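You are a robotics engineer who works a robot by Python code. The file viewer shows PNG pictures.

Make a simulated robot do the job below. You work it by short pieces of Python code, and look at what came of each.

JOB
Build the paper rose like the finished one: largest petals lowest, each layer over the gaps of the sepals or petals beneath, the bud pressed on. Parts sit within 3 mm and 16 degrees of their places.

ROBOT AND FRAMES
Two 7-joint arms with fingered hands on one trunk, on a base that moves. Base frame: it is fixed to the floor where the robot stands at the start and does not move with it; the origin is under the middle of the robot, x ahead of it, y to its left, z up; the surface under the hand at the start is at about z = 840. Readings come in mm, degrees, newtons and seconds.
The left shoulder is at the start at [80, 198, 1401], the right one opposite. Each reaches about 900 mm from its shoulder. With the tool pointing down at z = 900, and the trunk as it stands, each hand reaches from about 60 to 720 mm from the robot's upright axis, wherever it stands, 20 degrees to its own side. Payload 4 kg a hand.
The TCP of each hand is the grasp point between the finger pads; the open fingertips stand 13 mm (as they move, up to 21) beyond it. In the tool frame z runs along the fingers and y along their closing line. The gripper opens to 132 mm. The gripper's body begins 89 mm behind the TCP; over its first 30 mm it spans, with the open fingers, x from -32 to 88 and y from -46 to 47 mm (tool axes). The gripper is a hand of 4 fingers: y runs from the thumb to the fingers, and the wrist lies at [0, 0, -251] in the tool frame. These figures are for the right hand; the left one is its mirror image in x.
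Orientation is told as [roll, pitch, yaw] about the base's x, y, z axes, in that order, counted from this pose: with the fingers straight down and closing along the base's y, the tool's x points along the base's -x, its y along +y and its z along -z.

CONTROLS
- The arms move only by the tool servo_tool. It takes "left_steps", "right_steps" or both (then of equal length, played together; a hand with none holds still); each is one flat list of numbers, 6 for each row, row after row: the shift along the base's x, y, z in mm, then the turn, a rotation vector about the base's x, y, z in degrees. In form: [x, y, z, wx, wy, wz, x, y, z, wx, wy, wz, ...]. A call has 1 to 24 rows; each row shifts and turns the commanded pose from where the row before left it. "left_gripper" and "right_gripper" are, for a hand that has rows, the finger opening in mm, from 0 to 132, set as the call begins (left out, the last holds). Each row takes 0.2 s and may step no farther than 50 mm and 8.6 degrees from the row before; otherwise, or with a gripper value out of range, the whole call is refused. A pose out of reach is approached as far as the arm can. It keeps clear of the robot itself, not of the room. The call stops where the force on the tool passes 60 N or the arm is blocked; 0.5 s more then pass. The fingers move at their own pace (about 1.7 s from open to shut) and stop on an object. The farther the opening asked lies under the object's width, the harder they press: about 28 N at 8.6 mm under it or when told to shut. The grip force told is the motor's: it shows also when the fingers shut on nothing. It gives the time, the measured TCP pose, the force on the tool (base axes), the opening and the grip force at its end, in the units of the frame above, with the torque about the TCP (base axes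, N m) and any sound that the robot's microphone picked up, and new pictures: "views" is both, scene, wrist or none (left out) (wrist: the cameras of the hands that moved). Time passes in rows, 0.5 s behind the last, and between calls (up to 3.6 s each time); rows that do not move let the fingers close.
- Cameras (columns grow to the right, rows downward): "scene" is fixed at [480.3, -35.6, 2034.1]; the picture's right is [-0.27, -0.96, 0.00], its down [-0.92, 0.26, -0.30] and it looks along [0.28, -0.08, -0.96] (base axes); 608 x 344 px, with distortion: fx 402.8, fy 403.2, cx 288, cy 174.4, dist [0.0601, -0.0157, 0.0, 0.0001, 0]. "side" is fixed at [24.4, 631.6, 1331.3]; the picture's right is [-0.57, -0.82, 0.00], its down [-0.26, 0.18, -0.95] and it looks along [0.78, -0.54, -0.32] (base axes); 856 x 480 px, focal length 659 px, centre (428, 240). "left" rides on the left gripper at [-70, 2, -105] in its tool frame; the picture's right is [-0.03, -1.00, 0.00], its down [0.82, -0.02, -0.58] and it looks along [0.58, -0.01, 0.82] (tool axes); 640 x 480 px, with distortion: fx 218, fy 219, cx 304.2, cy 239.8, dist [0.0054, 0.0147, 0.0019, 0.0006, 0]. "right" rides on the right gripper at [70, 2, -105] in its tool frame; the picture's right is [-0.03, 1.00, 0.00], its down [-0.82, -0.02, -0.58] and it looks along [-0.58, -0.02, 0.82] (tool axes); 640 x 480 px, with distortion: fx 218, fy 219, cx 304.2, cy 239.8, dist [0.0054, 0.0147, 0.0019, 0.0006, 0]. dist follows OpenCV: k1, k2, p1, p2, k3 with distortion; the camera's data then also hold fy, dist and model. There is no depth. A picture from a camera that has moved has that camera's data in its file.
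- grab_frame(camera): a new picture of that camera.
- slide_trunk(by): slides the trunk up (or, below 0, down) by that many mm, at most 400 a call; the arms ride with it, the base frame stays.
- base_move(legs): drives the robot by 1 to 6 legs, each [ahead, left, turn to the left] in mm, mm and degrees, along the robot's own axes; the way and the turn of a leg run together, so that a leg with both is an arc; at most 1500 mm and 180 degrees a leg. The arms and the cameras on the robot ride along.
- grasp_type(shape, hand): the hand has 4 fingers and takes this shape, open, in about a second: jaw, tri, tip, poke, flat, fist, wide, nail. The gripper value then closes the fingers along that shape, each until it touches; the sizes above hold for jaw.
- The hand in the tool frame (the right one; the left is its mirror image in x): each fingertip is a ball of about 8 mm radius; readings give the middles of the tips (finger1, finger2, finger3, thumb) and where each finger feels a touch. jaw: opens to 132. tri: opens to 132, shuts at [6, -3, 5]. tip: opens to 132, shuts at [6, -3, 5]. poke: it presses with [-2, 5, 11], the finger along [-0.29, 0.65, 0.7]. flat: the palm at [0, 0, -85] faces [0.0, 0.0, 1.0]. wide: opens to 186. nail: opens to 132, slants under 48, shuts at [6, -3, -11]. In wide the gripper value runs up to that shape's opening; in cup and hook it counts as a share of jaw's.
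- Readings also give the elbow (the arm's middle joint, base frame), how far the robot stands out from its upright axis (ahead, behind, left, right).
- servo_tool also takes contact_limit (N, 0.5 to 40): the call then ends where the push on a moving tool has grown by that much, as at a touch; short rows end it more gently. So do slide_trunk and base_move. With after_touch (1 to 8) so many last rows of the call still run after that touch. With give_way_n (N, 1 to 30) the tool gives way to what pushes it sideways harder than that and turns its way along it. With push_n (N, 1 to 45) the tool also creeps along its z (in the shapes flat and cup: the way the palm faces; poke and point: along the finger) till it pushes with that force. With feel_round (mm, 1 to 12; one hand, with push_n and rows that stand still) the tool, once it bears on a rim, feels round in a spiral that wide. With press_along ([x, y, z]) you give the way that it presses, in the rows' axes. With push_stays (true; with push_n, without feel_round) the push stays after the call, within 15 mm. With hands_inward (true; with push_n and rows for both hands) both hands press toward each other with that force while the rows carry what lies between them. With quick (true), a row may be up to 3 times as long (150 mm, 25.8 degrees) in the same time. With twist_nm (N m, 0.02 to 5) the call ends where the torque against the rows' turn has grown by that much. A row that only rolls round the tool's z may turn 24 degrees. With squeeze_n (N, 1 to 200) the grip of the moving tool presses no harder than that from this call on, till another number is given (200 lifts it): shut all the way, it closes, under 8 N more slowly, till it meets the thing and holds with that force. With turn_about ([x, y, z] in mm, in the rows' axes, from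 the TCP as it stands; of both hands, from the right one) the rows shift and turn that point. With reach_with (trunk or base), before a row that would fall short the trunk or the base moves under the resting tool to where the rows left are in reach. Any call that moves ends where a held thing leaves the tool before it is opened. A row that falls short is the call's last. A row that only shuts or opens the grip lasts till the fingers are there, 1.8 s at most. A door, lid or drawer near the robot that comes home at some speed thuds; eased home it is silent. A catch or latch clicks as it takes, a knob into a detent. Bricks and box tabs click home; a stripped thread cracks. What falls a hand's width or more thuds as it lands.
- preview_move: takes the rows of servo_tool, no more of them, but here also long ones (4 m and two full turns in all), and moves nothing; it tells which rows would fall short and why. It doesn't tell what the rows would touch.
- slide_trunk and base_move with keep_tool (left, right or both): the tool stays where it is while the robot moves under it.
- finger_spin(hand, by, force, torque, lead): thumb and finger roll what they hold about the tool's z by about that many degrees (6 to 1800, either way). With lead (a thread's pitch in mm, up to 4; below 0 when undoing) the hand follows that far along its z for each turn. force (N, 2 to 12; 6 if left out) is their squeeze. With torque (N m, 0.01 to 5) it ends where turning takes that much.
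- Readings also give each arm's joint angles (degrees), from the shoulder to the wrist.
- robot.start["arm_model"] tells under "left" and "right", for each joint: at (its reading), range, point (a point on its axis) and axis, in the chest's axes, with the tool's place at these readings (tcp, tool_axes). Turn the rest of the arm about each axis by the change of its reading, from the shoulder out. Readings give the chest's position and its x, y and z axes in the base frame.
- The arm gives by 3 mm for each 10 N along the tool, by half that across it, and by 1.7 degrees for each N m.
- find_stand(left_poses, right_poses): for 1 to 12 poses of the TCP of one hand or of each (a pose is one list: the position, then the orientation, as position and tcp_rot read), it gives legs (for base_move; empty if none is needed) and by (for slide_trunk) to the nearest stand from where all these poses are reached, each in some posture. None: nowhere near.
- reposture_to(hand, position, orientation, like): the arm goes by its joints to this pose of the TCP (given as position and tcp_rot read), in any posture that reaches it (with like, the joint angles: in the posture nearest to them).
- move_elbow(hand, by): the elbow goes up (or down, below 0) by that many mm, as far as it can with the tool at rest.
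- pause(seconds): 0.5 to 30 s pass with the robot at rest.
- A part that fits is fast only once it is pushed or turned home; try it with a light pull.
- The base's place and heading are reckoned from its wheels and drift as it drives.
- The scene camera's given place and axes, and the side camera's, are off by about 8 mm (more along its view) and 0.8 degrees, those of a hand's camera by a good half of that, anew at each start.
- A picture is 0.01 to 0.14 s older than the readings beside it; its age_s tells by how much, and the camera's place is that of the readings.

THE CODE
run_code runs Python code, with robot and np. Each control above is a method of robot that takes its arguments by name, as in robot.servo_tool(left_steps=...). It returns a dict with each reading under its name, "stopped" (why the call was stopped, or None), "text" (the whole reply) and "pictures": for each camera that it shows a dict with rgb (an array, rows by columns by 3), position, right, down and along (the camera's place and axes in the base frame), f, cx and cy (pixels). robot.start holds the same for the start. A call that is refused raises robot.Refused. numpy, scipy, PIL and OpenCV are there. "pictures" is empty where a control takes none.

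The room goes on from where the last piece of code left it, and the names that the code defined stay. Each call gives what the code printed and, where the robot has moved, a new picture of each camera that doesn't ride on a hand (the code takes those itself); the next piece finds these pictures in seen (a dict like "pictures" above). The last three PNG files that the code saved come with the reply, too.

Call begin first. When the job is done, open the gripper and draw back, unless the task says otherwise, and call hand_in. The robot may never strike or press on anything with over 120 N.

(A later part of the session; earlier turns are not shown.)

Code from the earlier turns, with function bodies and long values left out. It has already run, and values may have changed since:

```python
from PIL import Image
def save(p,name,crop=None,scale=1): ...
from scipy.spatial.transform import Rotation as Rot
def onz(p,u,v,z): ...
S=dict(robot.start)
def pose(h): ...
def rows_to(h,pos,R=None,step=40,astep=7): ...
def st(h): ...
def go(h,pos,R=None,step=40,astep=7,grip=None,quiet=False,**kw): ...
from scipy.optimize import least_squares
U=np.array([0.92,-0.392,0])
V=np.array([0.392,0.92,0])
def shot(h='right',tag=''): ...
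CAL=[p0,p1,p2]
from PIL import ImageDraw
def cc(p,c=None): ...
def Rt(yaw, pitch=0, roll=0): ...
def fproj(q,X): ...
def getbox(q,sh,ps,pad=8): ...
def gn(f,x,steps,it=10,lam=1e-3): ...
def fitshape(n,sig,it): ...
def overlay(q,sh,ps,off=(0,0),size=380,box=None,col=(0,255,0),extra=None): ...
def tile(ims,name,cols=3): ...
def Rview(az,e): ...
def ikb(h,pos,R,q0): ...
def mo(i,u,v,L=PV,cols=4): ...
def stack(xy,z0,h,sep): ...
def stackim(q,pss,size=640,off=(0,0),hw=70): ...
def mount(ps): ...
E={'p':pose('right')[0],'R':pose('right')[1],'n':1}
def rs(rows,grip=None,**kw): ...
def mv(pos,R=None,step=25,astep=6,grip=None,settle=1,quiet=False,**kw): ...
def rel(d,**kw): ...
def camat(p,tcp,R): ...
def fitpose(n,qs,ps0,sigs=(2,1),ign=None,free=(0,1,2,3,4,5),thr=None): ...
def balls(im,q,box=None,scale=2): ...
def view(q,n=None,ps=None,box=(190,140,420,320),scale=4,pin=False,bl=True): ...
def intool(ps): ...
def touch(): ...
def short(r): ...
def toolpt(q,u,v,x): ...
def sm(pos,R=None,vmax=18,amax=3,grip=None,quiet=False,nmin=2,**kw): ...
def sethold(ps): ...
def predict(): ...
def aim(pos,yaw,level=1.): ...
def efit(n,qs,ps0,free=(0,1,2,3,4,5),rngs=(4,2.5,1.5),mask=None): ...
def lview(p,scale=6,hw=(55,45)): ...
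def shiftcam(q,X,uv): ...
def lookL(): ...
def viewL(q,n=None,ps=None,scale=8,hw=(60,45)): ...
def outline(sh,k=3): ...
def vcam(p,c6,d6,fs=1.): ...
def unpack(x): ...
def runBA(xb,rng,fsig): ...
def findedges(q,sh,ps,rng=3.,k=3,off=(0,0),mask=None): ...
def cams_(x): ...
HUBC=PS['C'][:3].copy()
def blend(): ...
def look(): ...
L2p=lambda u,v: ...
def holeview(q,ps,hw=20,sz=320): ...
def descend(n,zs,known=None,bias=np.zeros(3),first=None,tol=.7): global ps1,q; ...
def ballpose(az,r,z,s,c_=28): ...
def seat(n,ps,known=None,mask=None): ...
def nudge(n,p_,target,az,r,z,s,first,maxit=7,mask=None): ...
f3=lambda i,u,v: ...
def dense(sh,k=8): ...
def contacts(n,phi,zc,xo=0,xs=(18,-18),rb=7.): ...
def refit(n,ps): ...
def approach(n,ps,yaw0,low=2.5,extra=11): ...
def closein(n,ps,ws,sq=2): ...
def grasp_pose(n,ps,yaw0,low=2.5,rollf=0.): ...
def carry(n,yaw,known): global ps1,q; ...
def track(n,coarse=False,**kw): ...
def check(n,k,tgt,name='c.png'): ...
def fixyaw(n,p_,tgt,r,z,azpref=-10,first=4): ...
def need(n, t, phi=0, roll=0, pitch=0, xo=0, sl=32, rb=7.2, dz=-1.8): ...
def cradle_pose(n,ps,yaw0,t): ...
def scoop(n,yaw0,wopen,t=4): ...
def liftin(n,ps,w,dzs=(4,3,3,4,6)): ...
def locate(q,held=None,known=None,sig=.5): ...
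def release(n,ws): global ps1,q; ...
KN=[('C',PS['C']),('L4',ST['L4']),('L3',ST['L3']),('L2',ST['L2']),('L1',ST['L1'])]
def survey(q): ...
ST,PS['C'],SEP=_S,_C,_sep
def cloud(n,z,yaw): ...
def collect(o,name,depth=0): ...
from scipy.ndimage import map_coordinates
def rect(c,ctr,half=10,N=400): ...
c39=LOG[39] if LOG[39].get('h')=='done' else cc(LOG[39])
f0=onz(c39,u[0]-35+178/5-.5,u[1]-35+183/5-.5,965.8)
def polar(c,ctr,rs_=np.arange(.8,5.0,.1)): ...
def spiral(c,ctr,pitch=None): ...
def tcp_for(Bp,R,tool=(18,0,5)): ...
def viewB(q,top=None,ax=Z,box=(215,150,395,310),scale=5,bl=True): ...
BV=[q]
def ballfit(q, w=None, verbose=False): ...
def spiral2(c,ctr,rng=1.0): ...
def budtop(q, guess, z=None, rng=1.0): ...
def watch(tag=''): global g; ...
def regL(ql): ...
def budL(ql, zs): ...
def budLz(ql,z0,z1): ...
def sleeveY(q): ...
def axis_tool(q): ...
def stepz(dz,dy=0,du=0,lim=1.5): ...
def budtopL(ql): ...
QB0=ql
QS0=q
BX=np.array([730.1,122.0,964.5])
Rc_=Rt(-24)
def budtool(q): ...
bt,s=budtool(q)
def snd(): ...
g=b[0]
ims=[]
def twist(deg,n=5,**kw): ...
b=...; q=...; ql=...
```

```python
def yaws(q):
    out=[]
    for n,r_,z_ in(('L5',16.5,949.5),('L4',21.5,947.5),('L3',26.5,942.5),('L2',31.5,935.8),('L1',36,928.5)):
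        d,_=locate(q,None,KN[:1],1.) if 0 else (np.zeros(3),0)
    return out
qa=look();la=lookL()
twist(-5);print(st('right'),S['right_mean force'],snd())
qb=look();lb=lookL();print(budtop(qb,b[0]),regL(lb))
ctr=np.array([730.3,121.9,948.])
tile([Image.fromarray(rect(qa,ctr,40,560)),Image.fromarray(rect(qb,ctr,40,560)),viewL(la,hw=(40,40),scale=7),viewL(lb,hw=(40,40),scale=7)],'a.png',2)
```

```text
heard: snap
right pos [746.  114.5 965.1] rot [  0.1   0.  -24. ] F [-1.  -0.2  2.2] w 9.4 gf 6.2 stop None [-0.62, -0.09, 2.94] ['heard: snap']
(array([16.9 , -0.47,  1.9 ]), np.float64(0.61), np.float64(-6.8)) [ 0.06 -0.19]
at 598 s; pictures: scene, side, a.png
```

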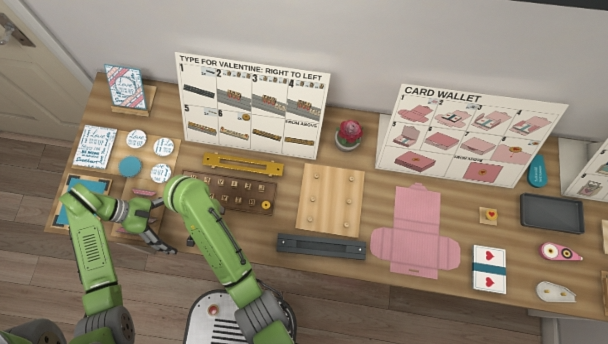

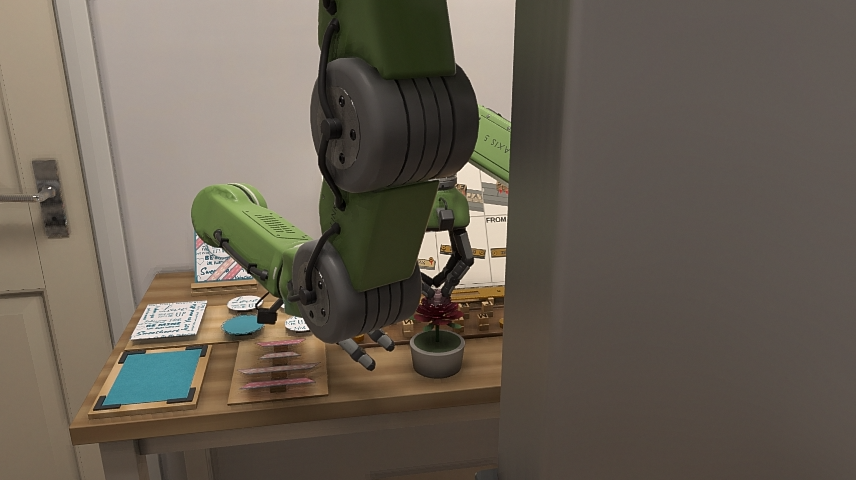

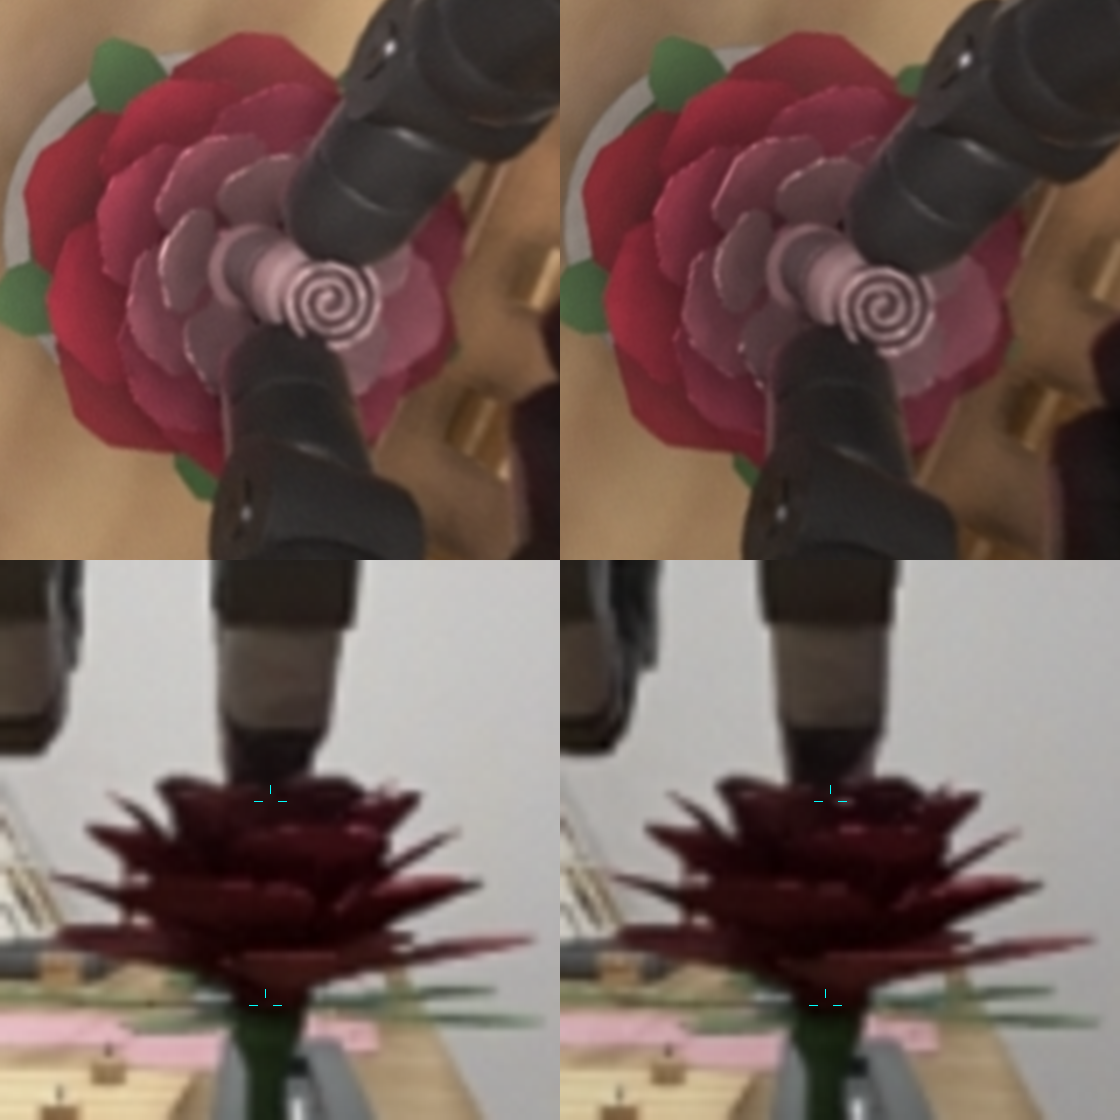

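```python
ims=[];g=np.array([16.9,-.47,1.9])
def stepf(dz,n=10):
    r=rs([[0,0,dz,0,0,0]]+[[0]*6]*n);q=look();b=budtop(q,g);ql=lookL();Fm=np.array(S['right_mean force'])
    print('z',round(E['p'][2],1),'F',Fm,'top',b[0][:2],'axis',axis_tool(q),'pot',regL(ql),snd());ims.append(viewL(ql,hw=(40,60),scale=4));return Fm,regL(ql)
up=0
for k in range(8):
    Fm,sh=stepf(.4);up+=.4
    if Fm[2]<-.6 or abs(sh[1]+.12)>.25: break
print(up);tile(ims,'a.png',4)
```

```text
z 965.2 F [-0.55  0.34  2.46] top [16.91 -0.48] axis [18.34 -0.22 17.5 ] pot [ 0.06 -0.18] []
z 965.4 F [-0.77  0.33  2.42] top [16.89 -0.47] axis [18.31 -0.21 17.58] pot [ 0.06 -0.19] []
z 965.6 F [-0.25  0.81 -0.03] top [17.07 -0.4 ] axis [18.36 -0.14 17.9 ] pot [ 0.02 -0.14] []
z 965.8 F [-0.19  0.86  0.22] top [17.06 -0.4 ] axis [18.33 -0.14 17.93] pot [ 0.02 -0.13] []
z 965.8 F [ 0.22 -0.25 -0.09] top [17.01 -0.41] axis [18.09 -0.25 18.2 ] pot [-0.05 -0.1 ] []
z 966.0 F [ 0.4  -0.13 -0.04] top [17.   -0.42] axis [18.08 -0.25 18.28] pot [-0.04 -0.09] []
z 966.2 F [0.17 0.31 0.02] top [17.28 -0.34] axis [18.25 -0.15 18.72] pot [-0.03 -0.05] []
z 966.8 F [ 0.04 -0.09 -0.85] top [17.47 -0.8 ] axis [18.05 -0.41 19.33] pot [-0.02  0.1 ] []
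3.1999999999999997
at 618 s; pictures: scene, side, a.png
```

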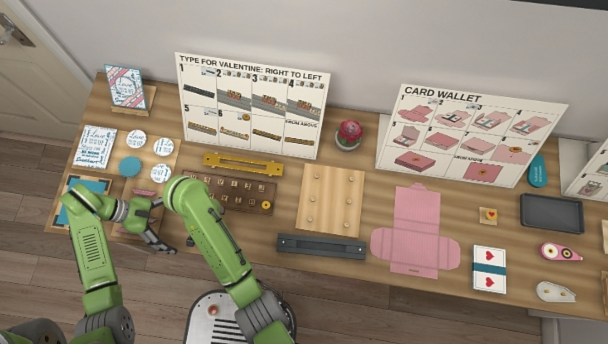

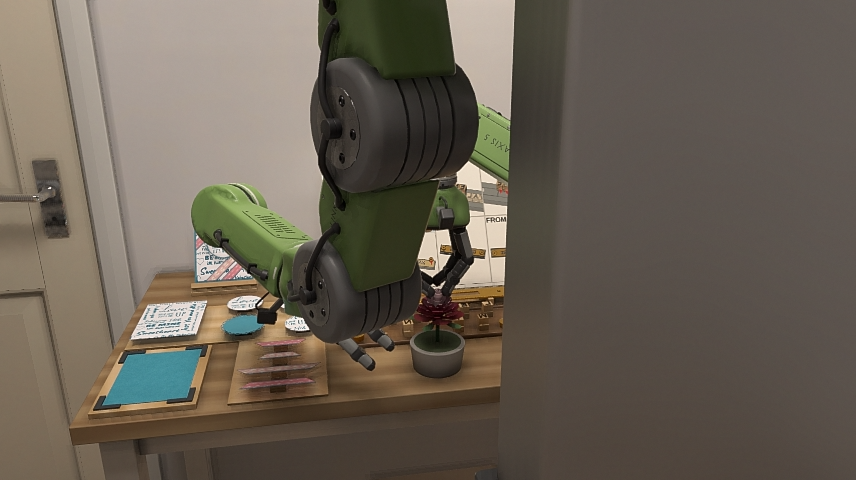

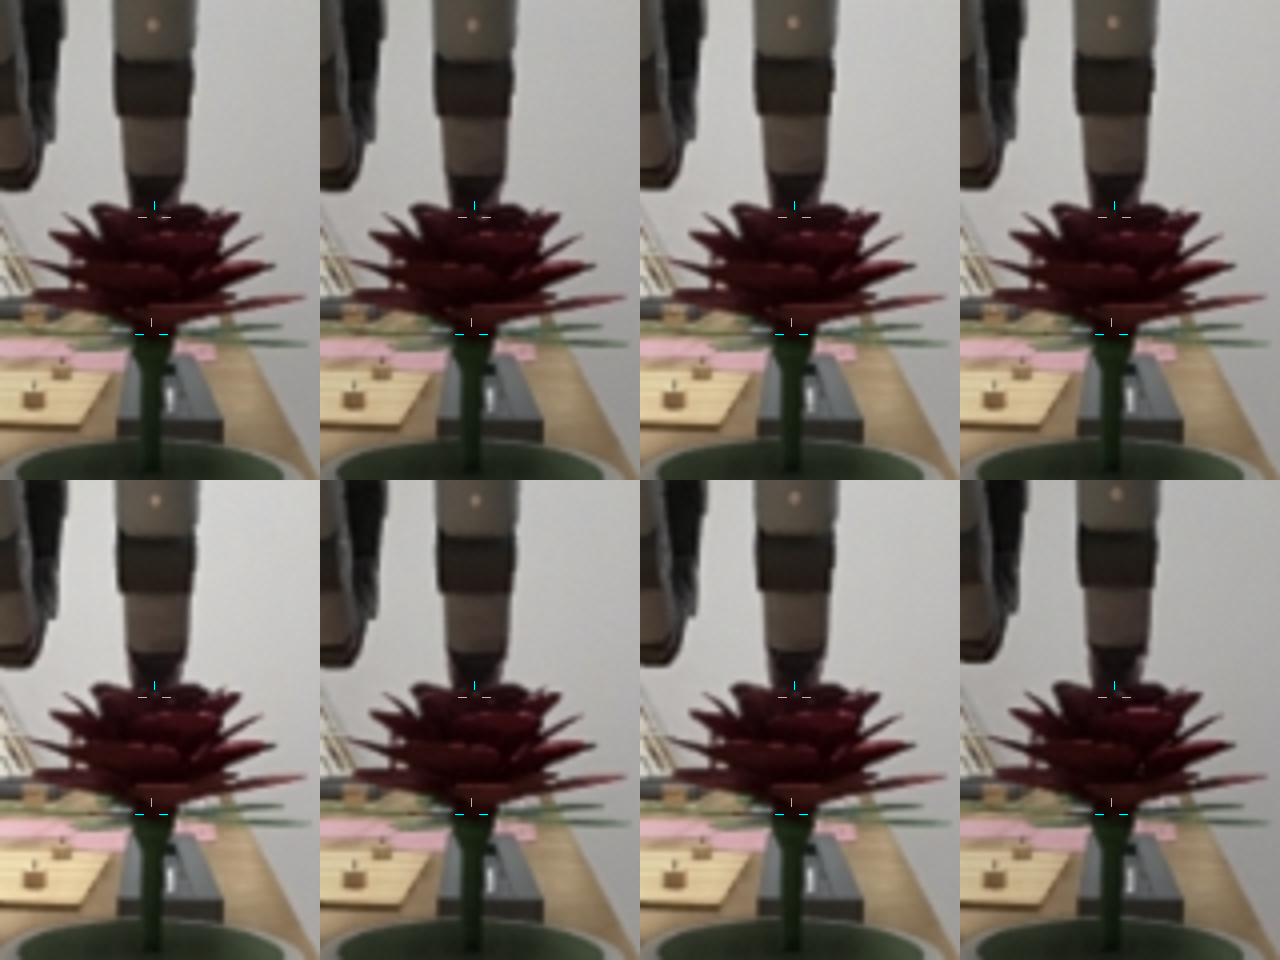

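```python
ims=[]
Fm,sh=stepf(-.6,5);Fm,sh=stepf(-.3,5)
rs([[0]*6]*4,14.5);print(st('right'),touch(),snd())
sm(E['p']+[0,0,5],Rc_,vmax=2);sm(E['p']+[0,0,22],Rc_,vmax=6,grip=24);print(snd())
q=look();ql=lookL();print('top z',budtopL(ql),budL(ql,[954,957,960])[:,1],regL(ql))
tile([viewL(QB0,hw=(45,45),scale=8),viewL(ql,hw=(45,45),scale=8)],'l.png',2)
sm([HUBC[0]+48,HUBC[1],1000],Rt(0),vmax=10,grip=60);rs([[0]*6]*2)
q=look();out=survey(q);QS1=q
s=spiral2(q,np.array([729.8,122.4,964.3]),1.6);print(s,'spiral err',(s[2]-28.5+36)%72-36)
save(q,'r.png',crop=(230,30,370,200),scale=5)
```

```text
z 966.4 F [ 0.41  0.14 -0.04] top [17.32 -0.67] axis [18.08 -0.28 18.92] pot [0.05 0.06] []
z 966.4 F [0.49 0.17 0.03] top [17.31 -0.67] axis [18.06 -0.23 18.81] pot [0.06 0.05] []
right pos [745.9 114.8 967. ] rot [  0.   -0.1 -23.9] F [-0.7 -0.8  0.8] w 14.3 gf 0.1 stop None [] []
est [746.12 115.02 971.27] [ -0.   -0.1 -23.9] | right pos [746.  116.  971.1] rot [  0.   -0.1 -23.9] F [ 0.1 -0.7 -0.4] w 14.3 gf 0.0 stop None
est [746.2  115.55 993.37] [  0.1  -0.1 -23.9] | right pos [746.3 116.2 993.5] rot [  0.1  -0.1 -23.9] F [-0.6 -0.4 -0.7] w 23.9 gf 0.1 stop None
[]
top z 964.599999999994 [0.33 0.35 0.4 ] [ 0.16 -0.08]
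est [ 778.55  122.44 1000.  ] [ 0.   0.4 -0.1] | right pos [ 778.8  123.1 1000. ] rot [ 0.   0.4 -0.1] F [0.1 0.5 0.6] w 59.2 gf 0.2 stop None
L5 [730.45 121.68 936.35  -0.63   0.14  92.88] yaw err 8.3 0.17 214
L4 [730.86 122.44 936.18   0.48   0.41  52.45] yaw err 3.9 0.17 78
L3 [731.03 122.32 930.85  -0.24   0.9   81.8 ] yaw err -2.8 0.13 68
L2 [730.36 121.78 925.62  -0.06  -0.96  47.62] yaw err -1.0 0.09 59
L1 [730.17 122.32 923.21   0.22   0.28  83.85] yaw err -0.7 0.09 63
C [730.98 122.06 918.06   0.    -0.16  47.61] yaw err -1.0 0.13 44
(array([731.12, 122.07, 964.3 ]), np.float64(0.6038066454736433), np.float64(154.48028068205718)) spiral err -18.019719317942815
at 628 s; pictures: scene, side, l.png, r.png
```

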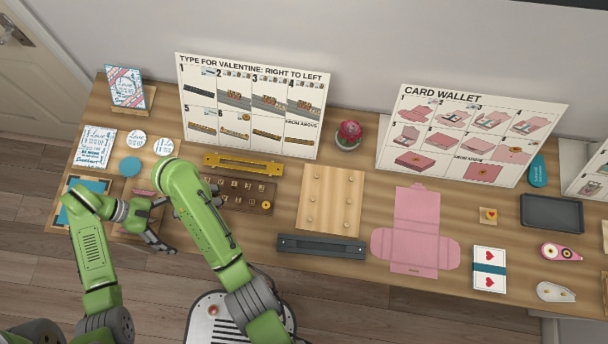

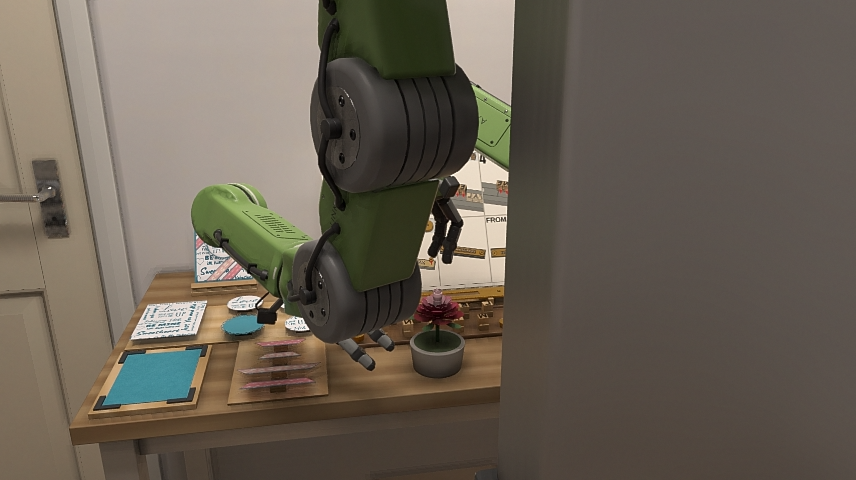

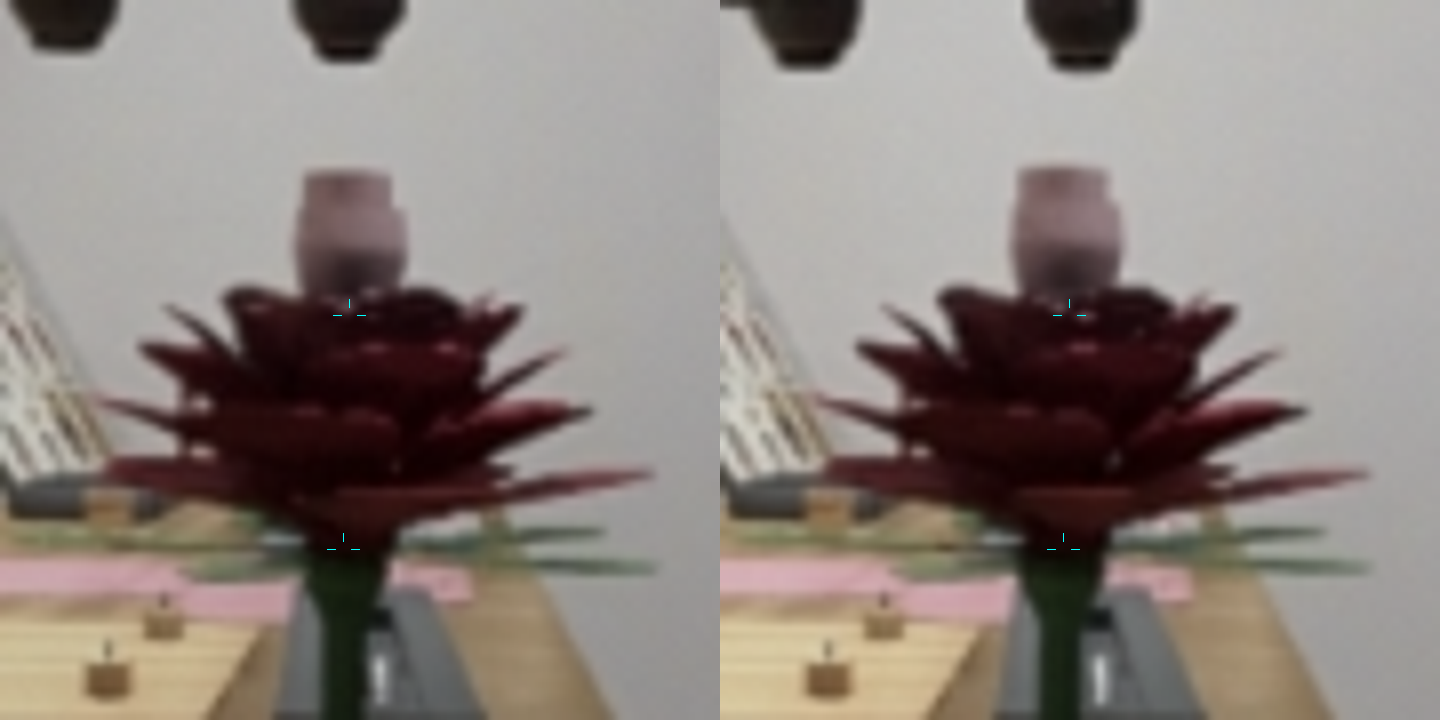

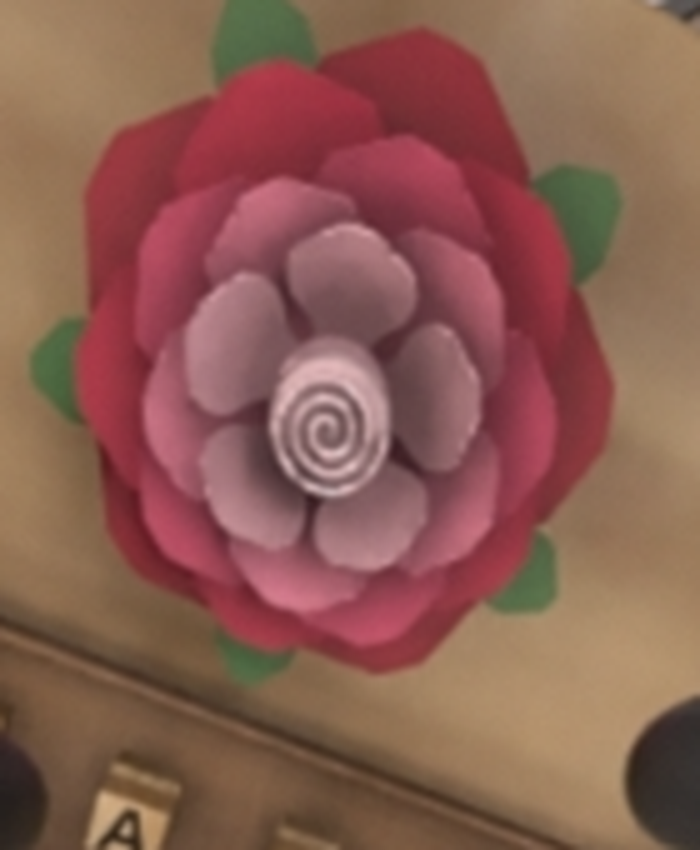

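```python
from scipy.optimize import minimize
def patch(c,ctr,ang=0,sc=1,R_=6.6,N=67):
    g_=np.linspace(-R_,R_,N);Xg,Yg=np.meshgrid(g_,-g_);a=np.radians(ang)
    x=(Xg*np.cos(a)-Yg*np.sin(a))*sc;y=(Xg*np.sin(a)+Yg*np.cos(a))*sc
    uv=fproj(c,np.stack([ctr[0]+x,ctr[1]+y,0*x+ctr[2]],-1));return map_coordinates(c['gray'],[uv[...,1],uv[...,0]],order=3,prefilter=False),np.hypot(Xg,Yg)
from scipy.ndimage import spline_filter
def prep(c):
    c=dict(c);c['gray']=spline_filter(c['rgb'].astype(float).mean(2));return c
def regbud(ref,rc,c,ctr,a0):
    ref=prep(ref);c=prep(c);A_,rr=patch(ref,rc);m=rr<5.2;A_=(A_[m]-A_[m].mean())/A_[m].std()
    def f(x):
        B_=patch(c,ctr+[x[0],x[1],0],x[2]*20,1+x[3]*.05)[0][m];return ((B_-B_.mean())/B_.std()-A_)
    r=least_squares(f,[.01,.01,a0/20,.01],diff_step=1e-3,x_scale=1);return round(r.x[2]*20,1),round(1+r.x[3]*.05,3),round(np.sqrt(np.mean(r.fun**2)),2)
fr=spiral2(c39,f0)[0]
for nm,c,ctr in(('before',QS0,np.array([729.8,122.4,964.3])),('after',QS1,s[0]),('peg2',cc(CAL[2]),np.array([743.47,-190.13,885.5])),('peg10',cc(CAL[10]),np.array([745.22,-190.58,885.5])),('peg',BV[0],np.array([743.75,-190.13,885.5]))):
    ss=spiral2(c,ctr,1.6);print(nm,round(ss[2],1),regbud(c39,fr,c,ss[0],ss[2]+35))
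# finished rose's petal direction from the same view
for n,z in(('L5',18.4),('L4',18.8),('L3',13.5)):
    p0=np.array([897.2,-350.4,918.5+z,0,0,21. if n!='L4' else 57.]);print(n,efit(n,[c39],p0))
tile([Image.fromarray(rect(c39,fr,9)),Image.fromarray(rect(QS0,spiral2(QS0,np.array([729.8,122.4,964.3]),1.6)[0],9)),Image.fromarray(rect(QS1,s[0],9))],'a.png',3)
```

```text
before 160.1 (np.float64(226.8), np.float64(1.05), np.float64(0.53))
after 154.5 (np.float64(209.5), np.float64(1.033), np.float64(0.52))
peg2 144.9 (np.float64(191.7), np.float64(1.016), np.float64(0.56))
peg10 144.8 (np.float64(151.5), np.float64(0.961), np.float64(0.69))
peg 145.0 (np.float64(171.1), np.float64(0.983), np.float64(0.66))
L5 (array([ 897.48, -350.02,  938.21,   -0.08,   -0.44,   21.84]), 0.1596955751511261, 213)
L4 (array([ 897.1 , -349.64,  938.54,    2.04,    0.57,   57.8 ]), 0.2024172463622224, 108)
L3 (array([ 898.21, -349.47,  932.77,    2.97,   -5.08,   22.39]), 0.3387163697397413, 117)
at 628 s; pictures: a.png
```

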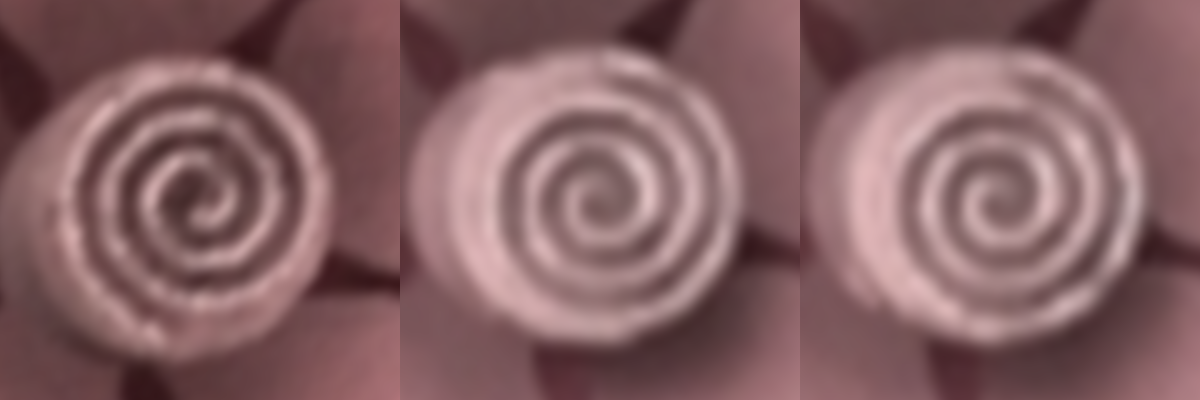

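```python
pL,RL=pose('left');print(preview:=None)
go('left',pL+40*V+[0,0,25],RL,step=12)
go('left',[811.7,333.3,1000],Rt(67,32),step=20,astep=3)
sm([640,0,1010],Rt(-20),vmax=20,grip=60)
p=shot('scene');p2=shot('side')
s0=robot.start['pictures']
print(s0.keys())
a=Image.fromarray(s0['scene']['rgb']).crop((20,40,420,290)).resize((1200,750),Image.LANCZOS);b=Image.fromarray(p['rgb']).crop((20,40,420,290)).resize((1200,750),Image.LANCZOS)
tile([a,b],'a.png',1)
tile([Image.fromarray(s0['side']['rgb']),Image.fromarray(p2['rgb'])],'b.png',1)
```

```text
None
left pos [784.1 249.9 939.1] rot [ 0.1 44.2 67.3] F [-0.5  0.7  0.4] w 131.9 gf 0.1 stop None
left pos [813.5 333.6 998.7] rot [ 0.4 32.  67.4] F [ 0.2 -0.2  0.4] w 131.9 gf 0.0 stop None
est [ 640.27   -0.59 1010.05] [  0.4  -0.4 -19.9] | right pos [ 640.6   -1.3 1010.1] rot [  0.4  -0.4 -19.9] F [ 0.1 -0.2  0.5] w 59.5 gf 0.1 stop None
dict_keys(['scene', 'right', 'left', 'side'])
at 635 s; pictures: scene, side, a.png, b.png
```

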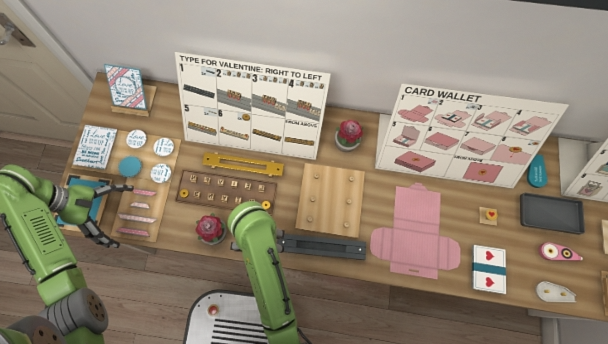

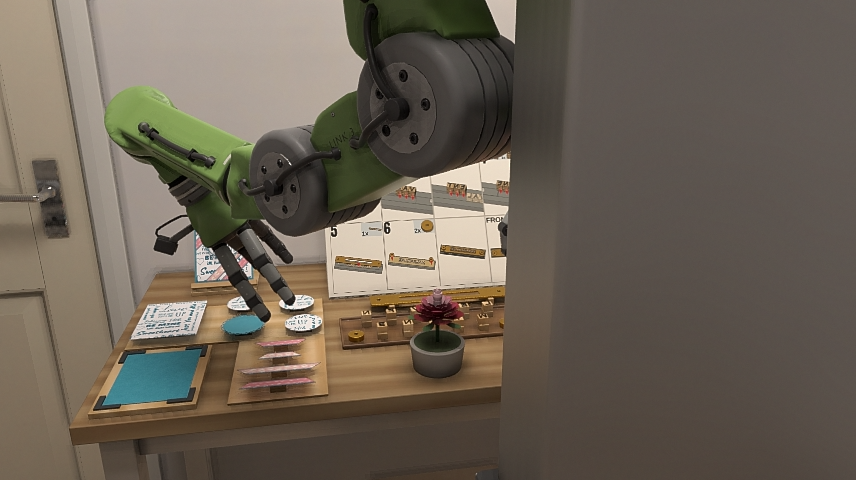

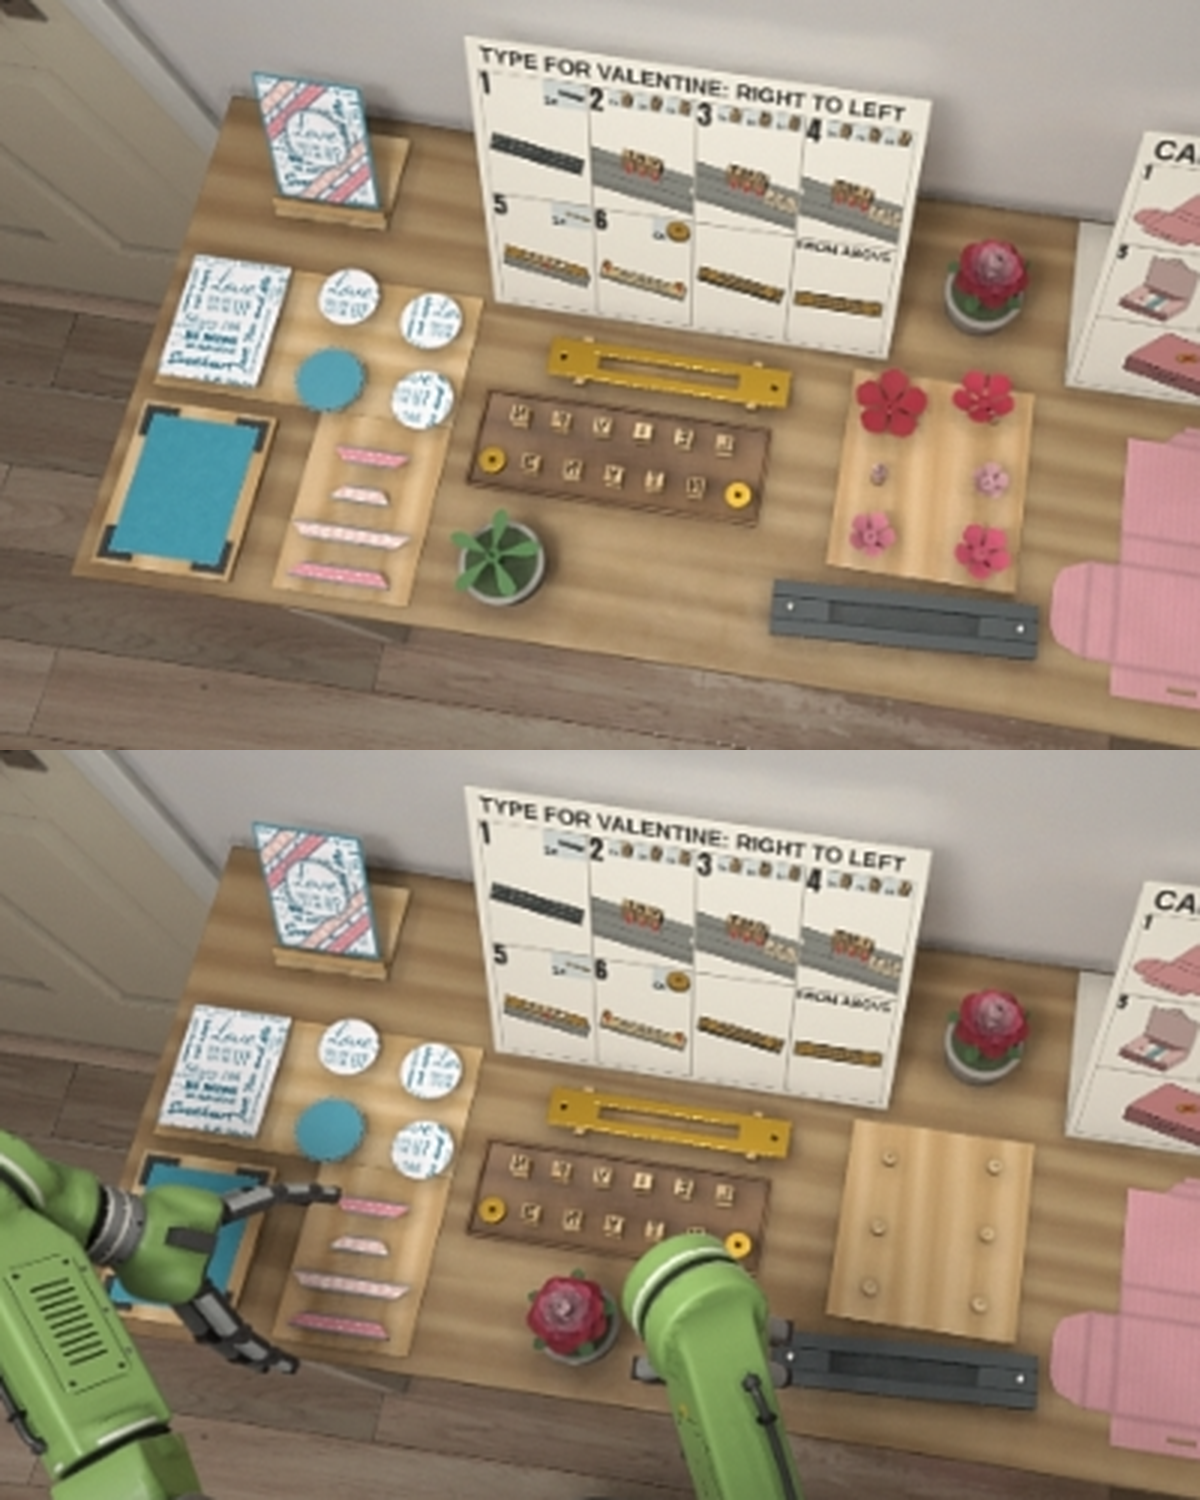

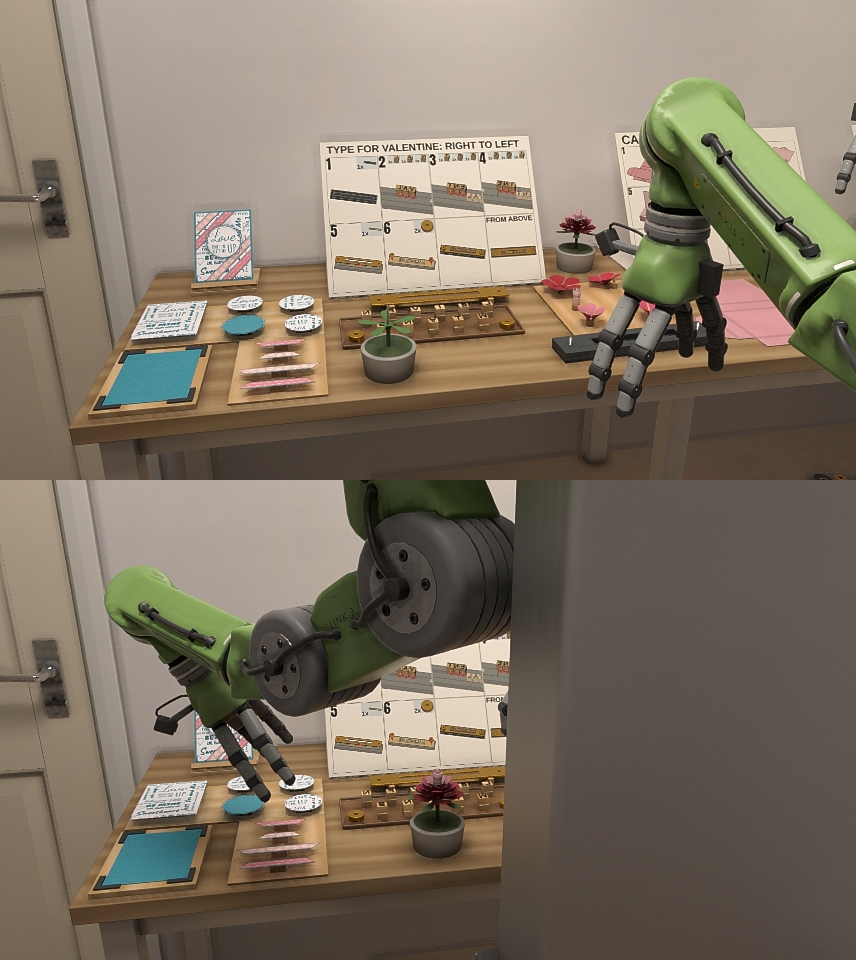

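```python
sc0=s0['scene']
P_start=onz(sc0,20+502/3-.5,40+563/3-.5,878);P_now=onz(p,20+574/3-.5,40+569/3-.5,878);print(P_start,P_now,(P_start-P_now)@U,(P_start-P_now)@V)
PC=np.array([730.7,122.0,0])
Rq=Rt(67,-12)
pre=tcp_for(PC-75*V+[0,0,960],Rq,(-18,0,5))
low=tcp_for(PC-60*V+[0,0,866],Rq,(-18,0,5))
rows=rows_to('right',pre,Rq,40,7)+[list(low-pre)+[0,0,0],list(55*V)+[0,0,0]]
print(len(rows));print(robot.preview_move(right_steps=[float(x) for r in rows for x in r])['text'][:900])
# pot outline in the earlier left view
im=Image.fromarray(ql['rgb']);c_=fproj(ql,PC+[0,0,865]).astype(int);box=np.array([c_[0]-70,c_[1]-45,c_[0]+70,c_[1]+45]);im=im.crop(tuple(box)).resize((980,630),Image.BICUBIC);D=ImageDraw.Draw(im)
for r_,z_ in((40,880),(35,840)):
    for th in np.linspace(0,6.283,60):
        a=(fproj(ql,PC+[r_*np.cos(th),r_*np.sin(th),z_])+.5-box[:2])*7;D.ellipse([a[0]-2,a[1]-2,a[0]+2,a[1]+2],fill=(0,255,255))
im.rotate(180).save('a.png')
```

```text
[750.21 191.17 878.  ] [725.91 126.29 878.  ] -3.0768216186512967 69.21464613004801
15
every row is in reach
right fingertips at the last pose, as now bent (base frame): [[679.0, 101.0, 858.0], [693.0, 134.0, 865.0], [763.0, 104.0, 866.0], [749.0, 71.0, 858.0]]
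at 635 s; pictures: scene, side, a.png
```

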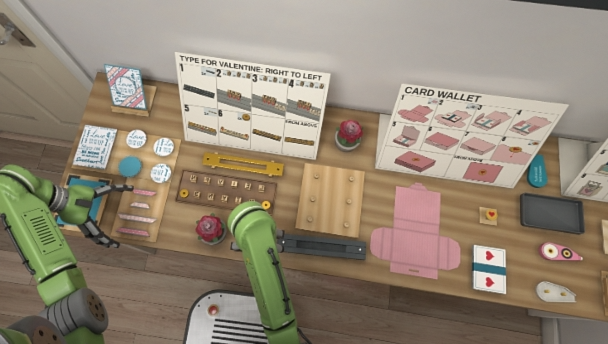

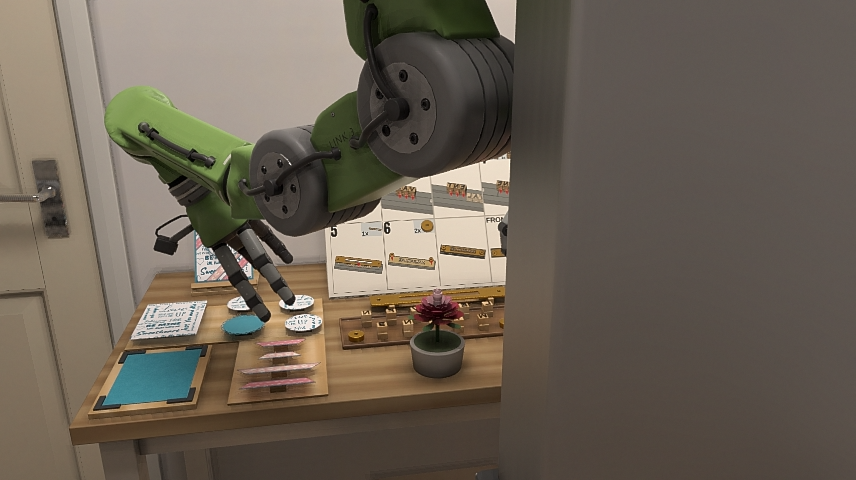

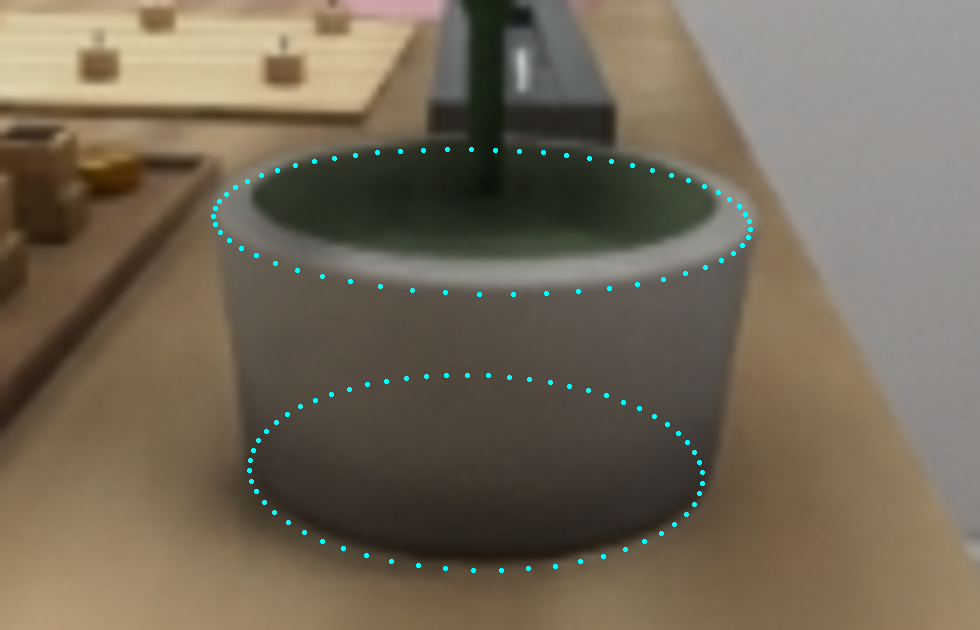

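```python
sm(np.r_[pre[:2],1005],Rq,vmax=20,amax=6,grip=24)
sm(tcp_for(PC-62*V+[0,0,925],Rq,(-18,0,5)),Rq,vmax=12)
q=look();print(locate(q,None,KN[:1],3));save(q,'r0.png')
sm(tcp_for(PC-55*V+[0,0,865],Rq,(-18,0,5)),Rq,vmax=8,contact_limit=3)
q=look();im=Image.fromarray(q['rgb']).resize((1280,960),Image.BICUBIC);D=ImageDraw.Draw(im)
for r_,z_ in((40.5,881.5),(37,841)):
    for th in np.linspace(0,6.283,60):
        a=(fproj(q,PC+[r_*np.cos(th),r_*np.sin(th),z_])+.5)*2;D.ellipse([a[0]-1.5,a[1]-1.5,a[0]+1.5,a[1]+1.5],fill=(0,255,255))
im.save('r.png');save(shot('side'),'sd.png',crop=(330,220,530,400),scale=4);print(touch())
```

```text
est [ 693.65   35.77 1005.05] [  0.  -11.9  66.9] | right pos [ 693.2   35.7 1005.1] rot [  0.  -11.9  66.9] F [-0.2  0.4  0.4] w 24.0 gf 0.0 stop None
est [699.06  47.62 925.81] [  0.1 -11.9  66.9] | right pos [699.   47.4 925.4] rot [  0.1 -11.9  66.9] F [-0.1  1.  -0.1] w 24.0 gf 0.1 stop None
(array([-0.7 , -0.12,  0.73]), 29)
est [701.96  53.77 866.94] [ -0.4 -11.9  67.4] | right pos [702.1  53.2 867.9] rot [ -0.4 -11.9  67.4] F [ 0.5  0.9 -0.5] w 24.0 gf 0.1 stop None
[]
at 646 s; pictures: scene, side, r0.png, r.png, sd.png
```

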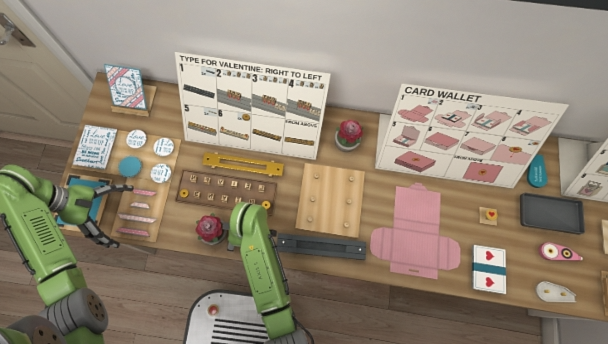

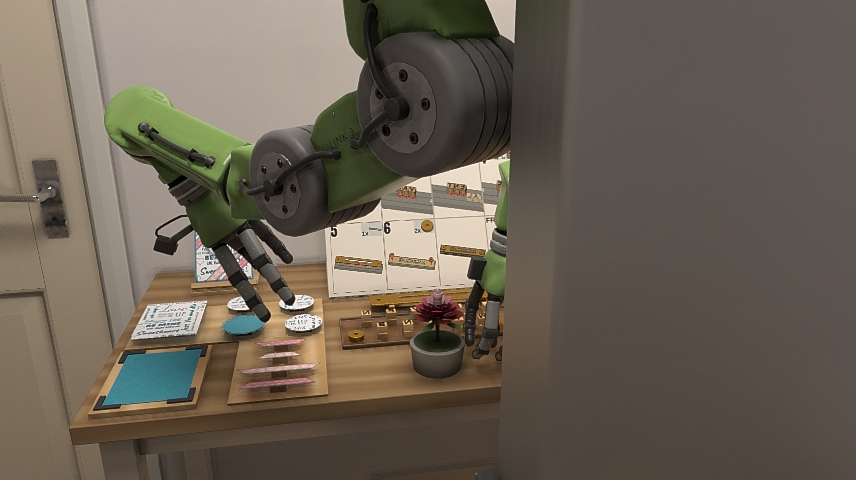

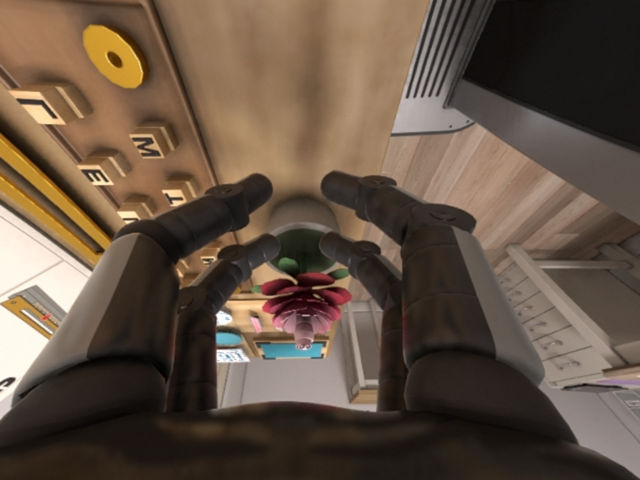

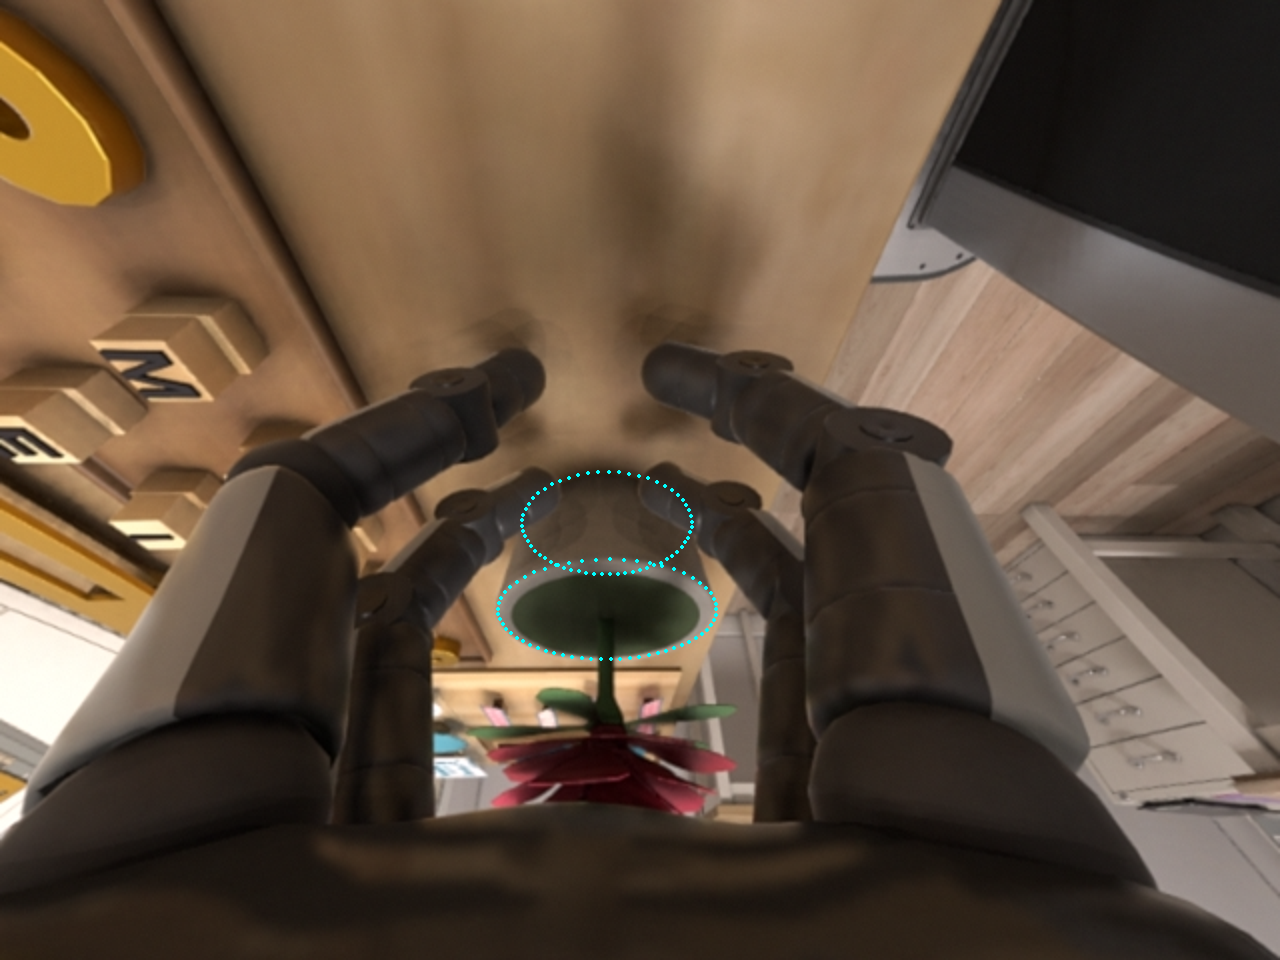

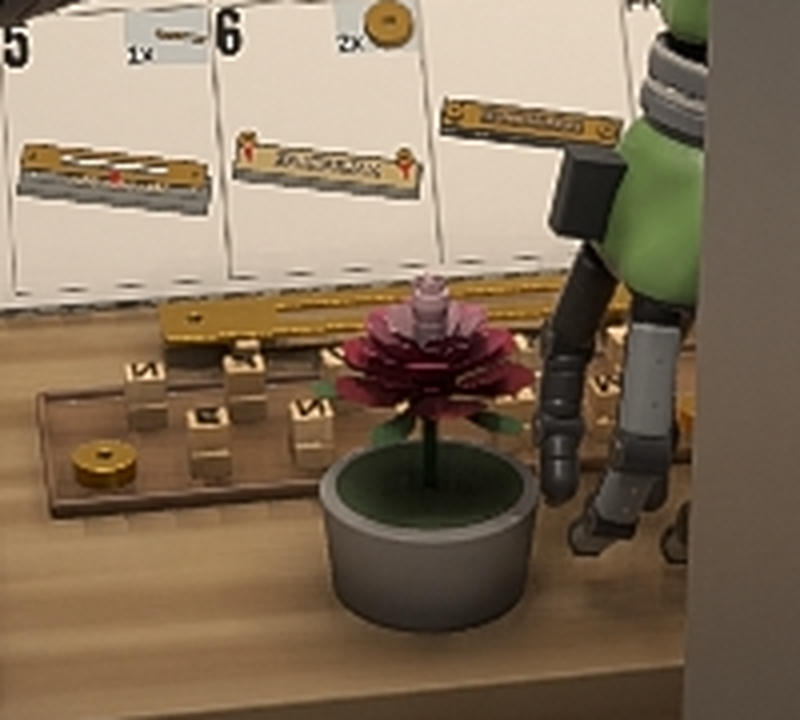

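```python
p0_=E['p'].copy()
r=rs([list(1.2*V)+[0,0,0]]*15+[[0]*6]*2,contact_limit=4);print(st('right'),touch(),snd(),(E['p']-p0_)@V)
q=look();save(q,'r.png',crop=(200,200,420,420),scale=4);save(shot('side'),'sd.png',crop=(330,220,530,400),scale=4)
```

```text
right pos [707.8  69.3 866.3] rot [ -0.4 -11.9  67.4] F [-0.5 -1.3 -0.1] w 24.3 gf 0.1 stop None ['right_touch: [-, [-24.7, 17.5, 5.6], [-25.1, -17.3, 4.9], -]'] [] 17.744516998815723
at 650 s; pictures: scene, side, r.png, sd.png
```

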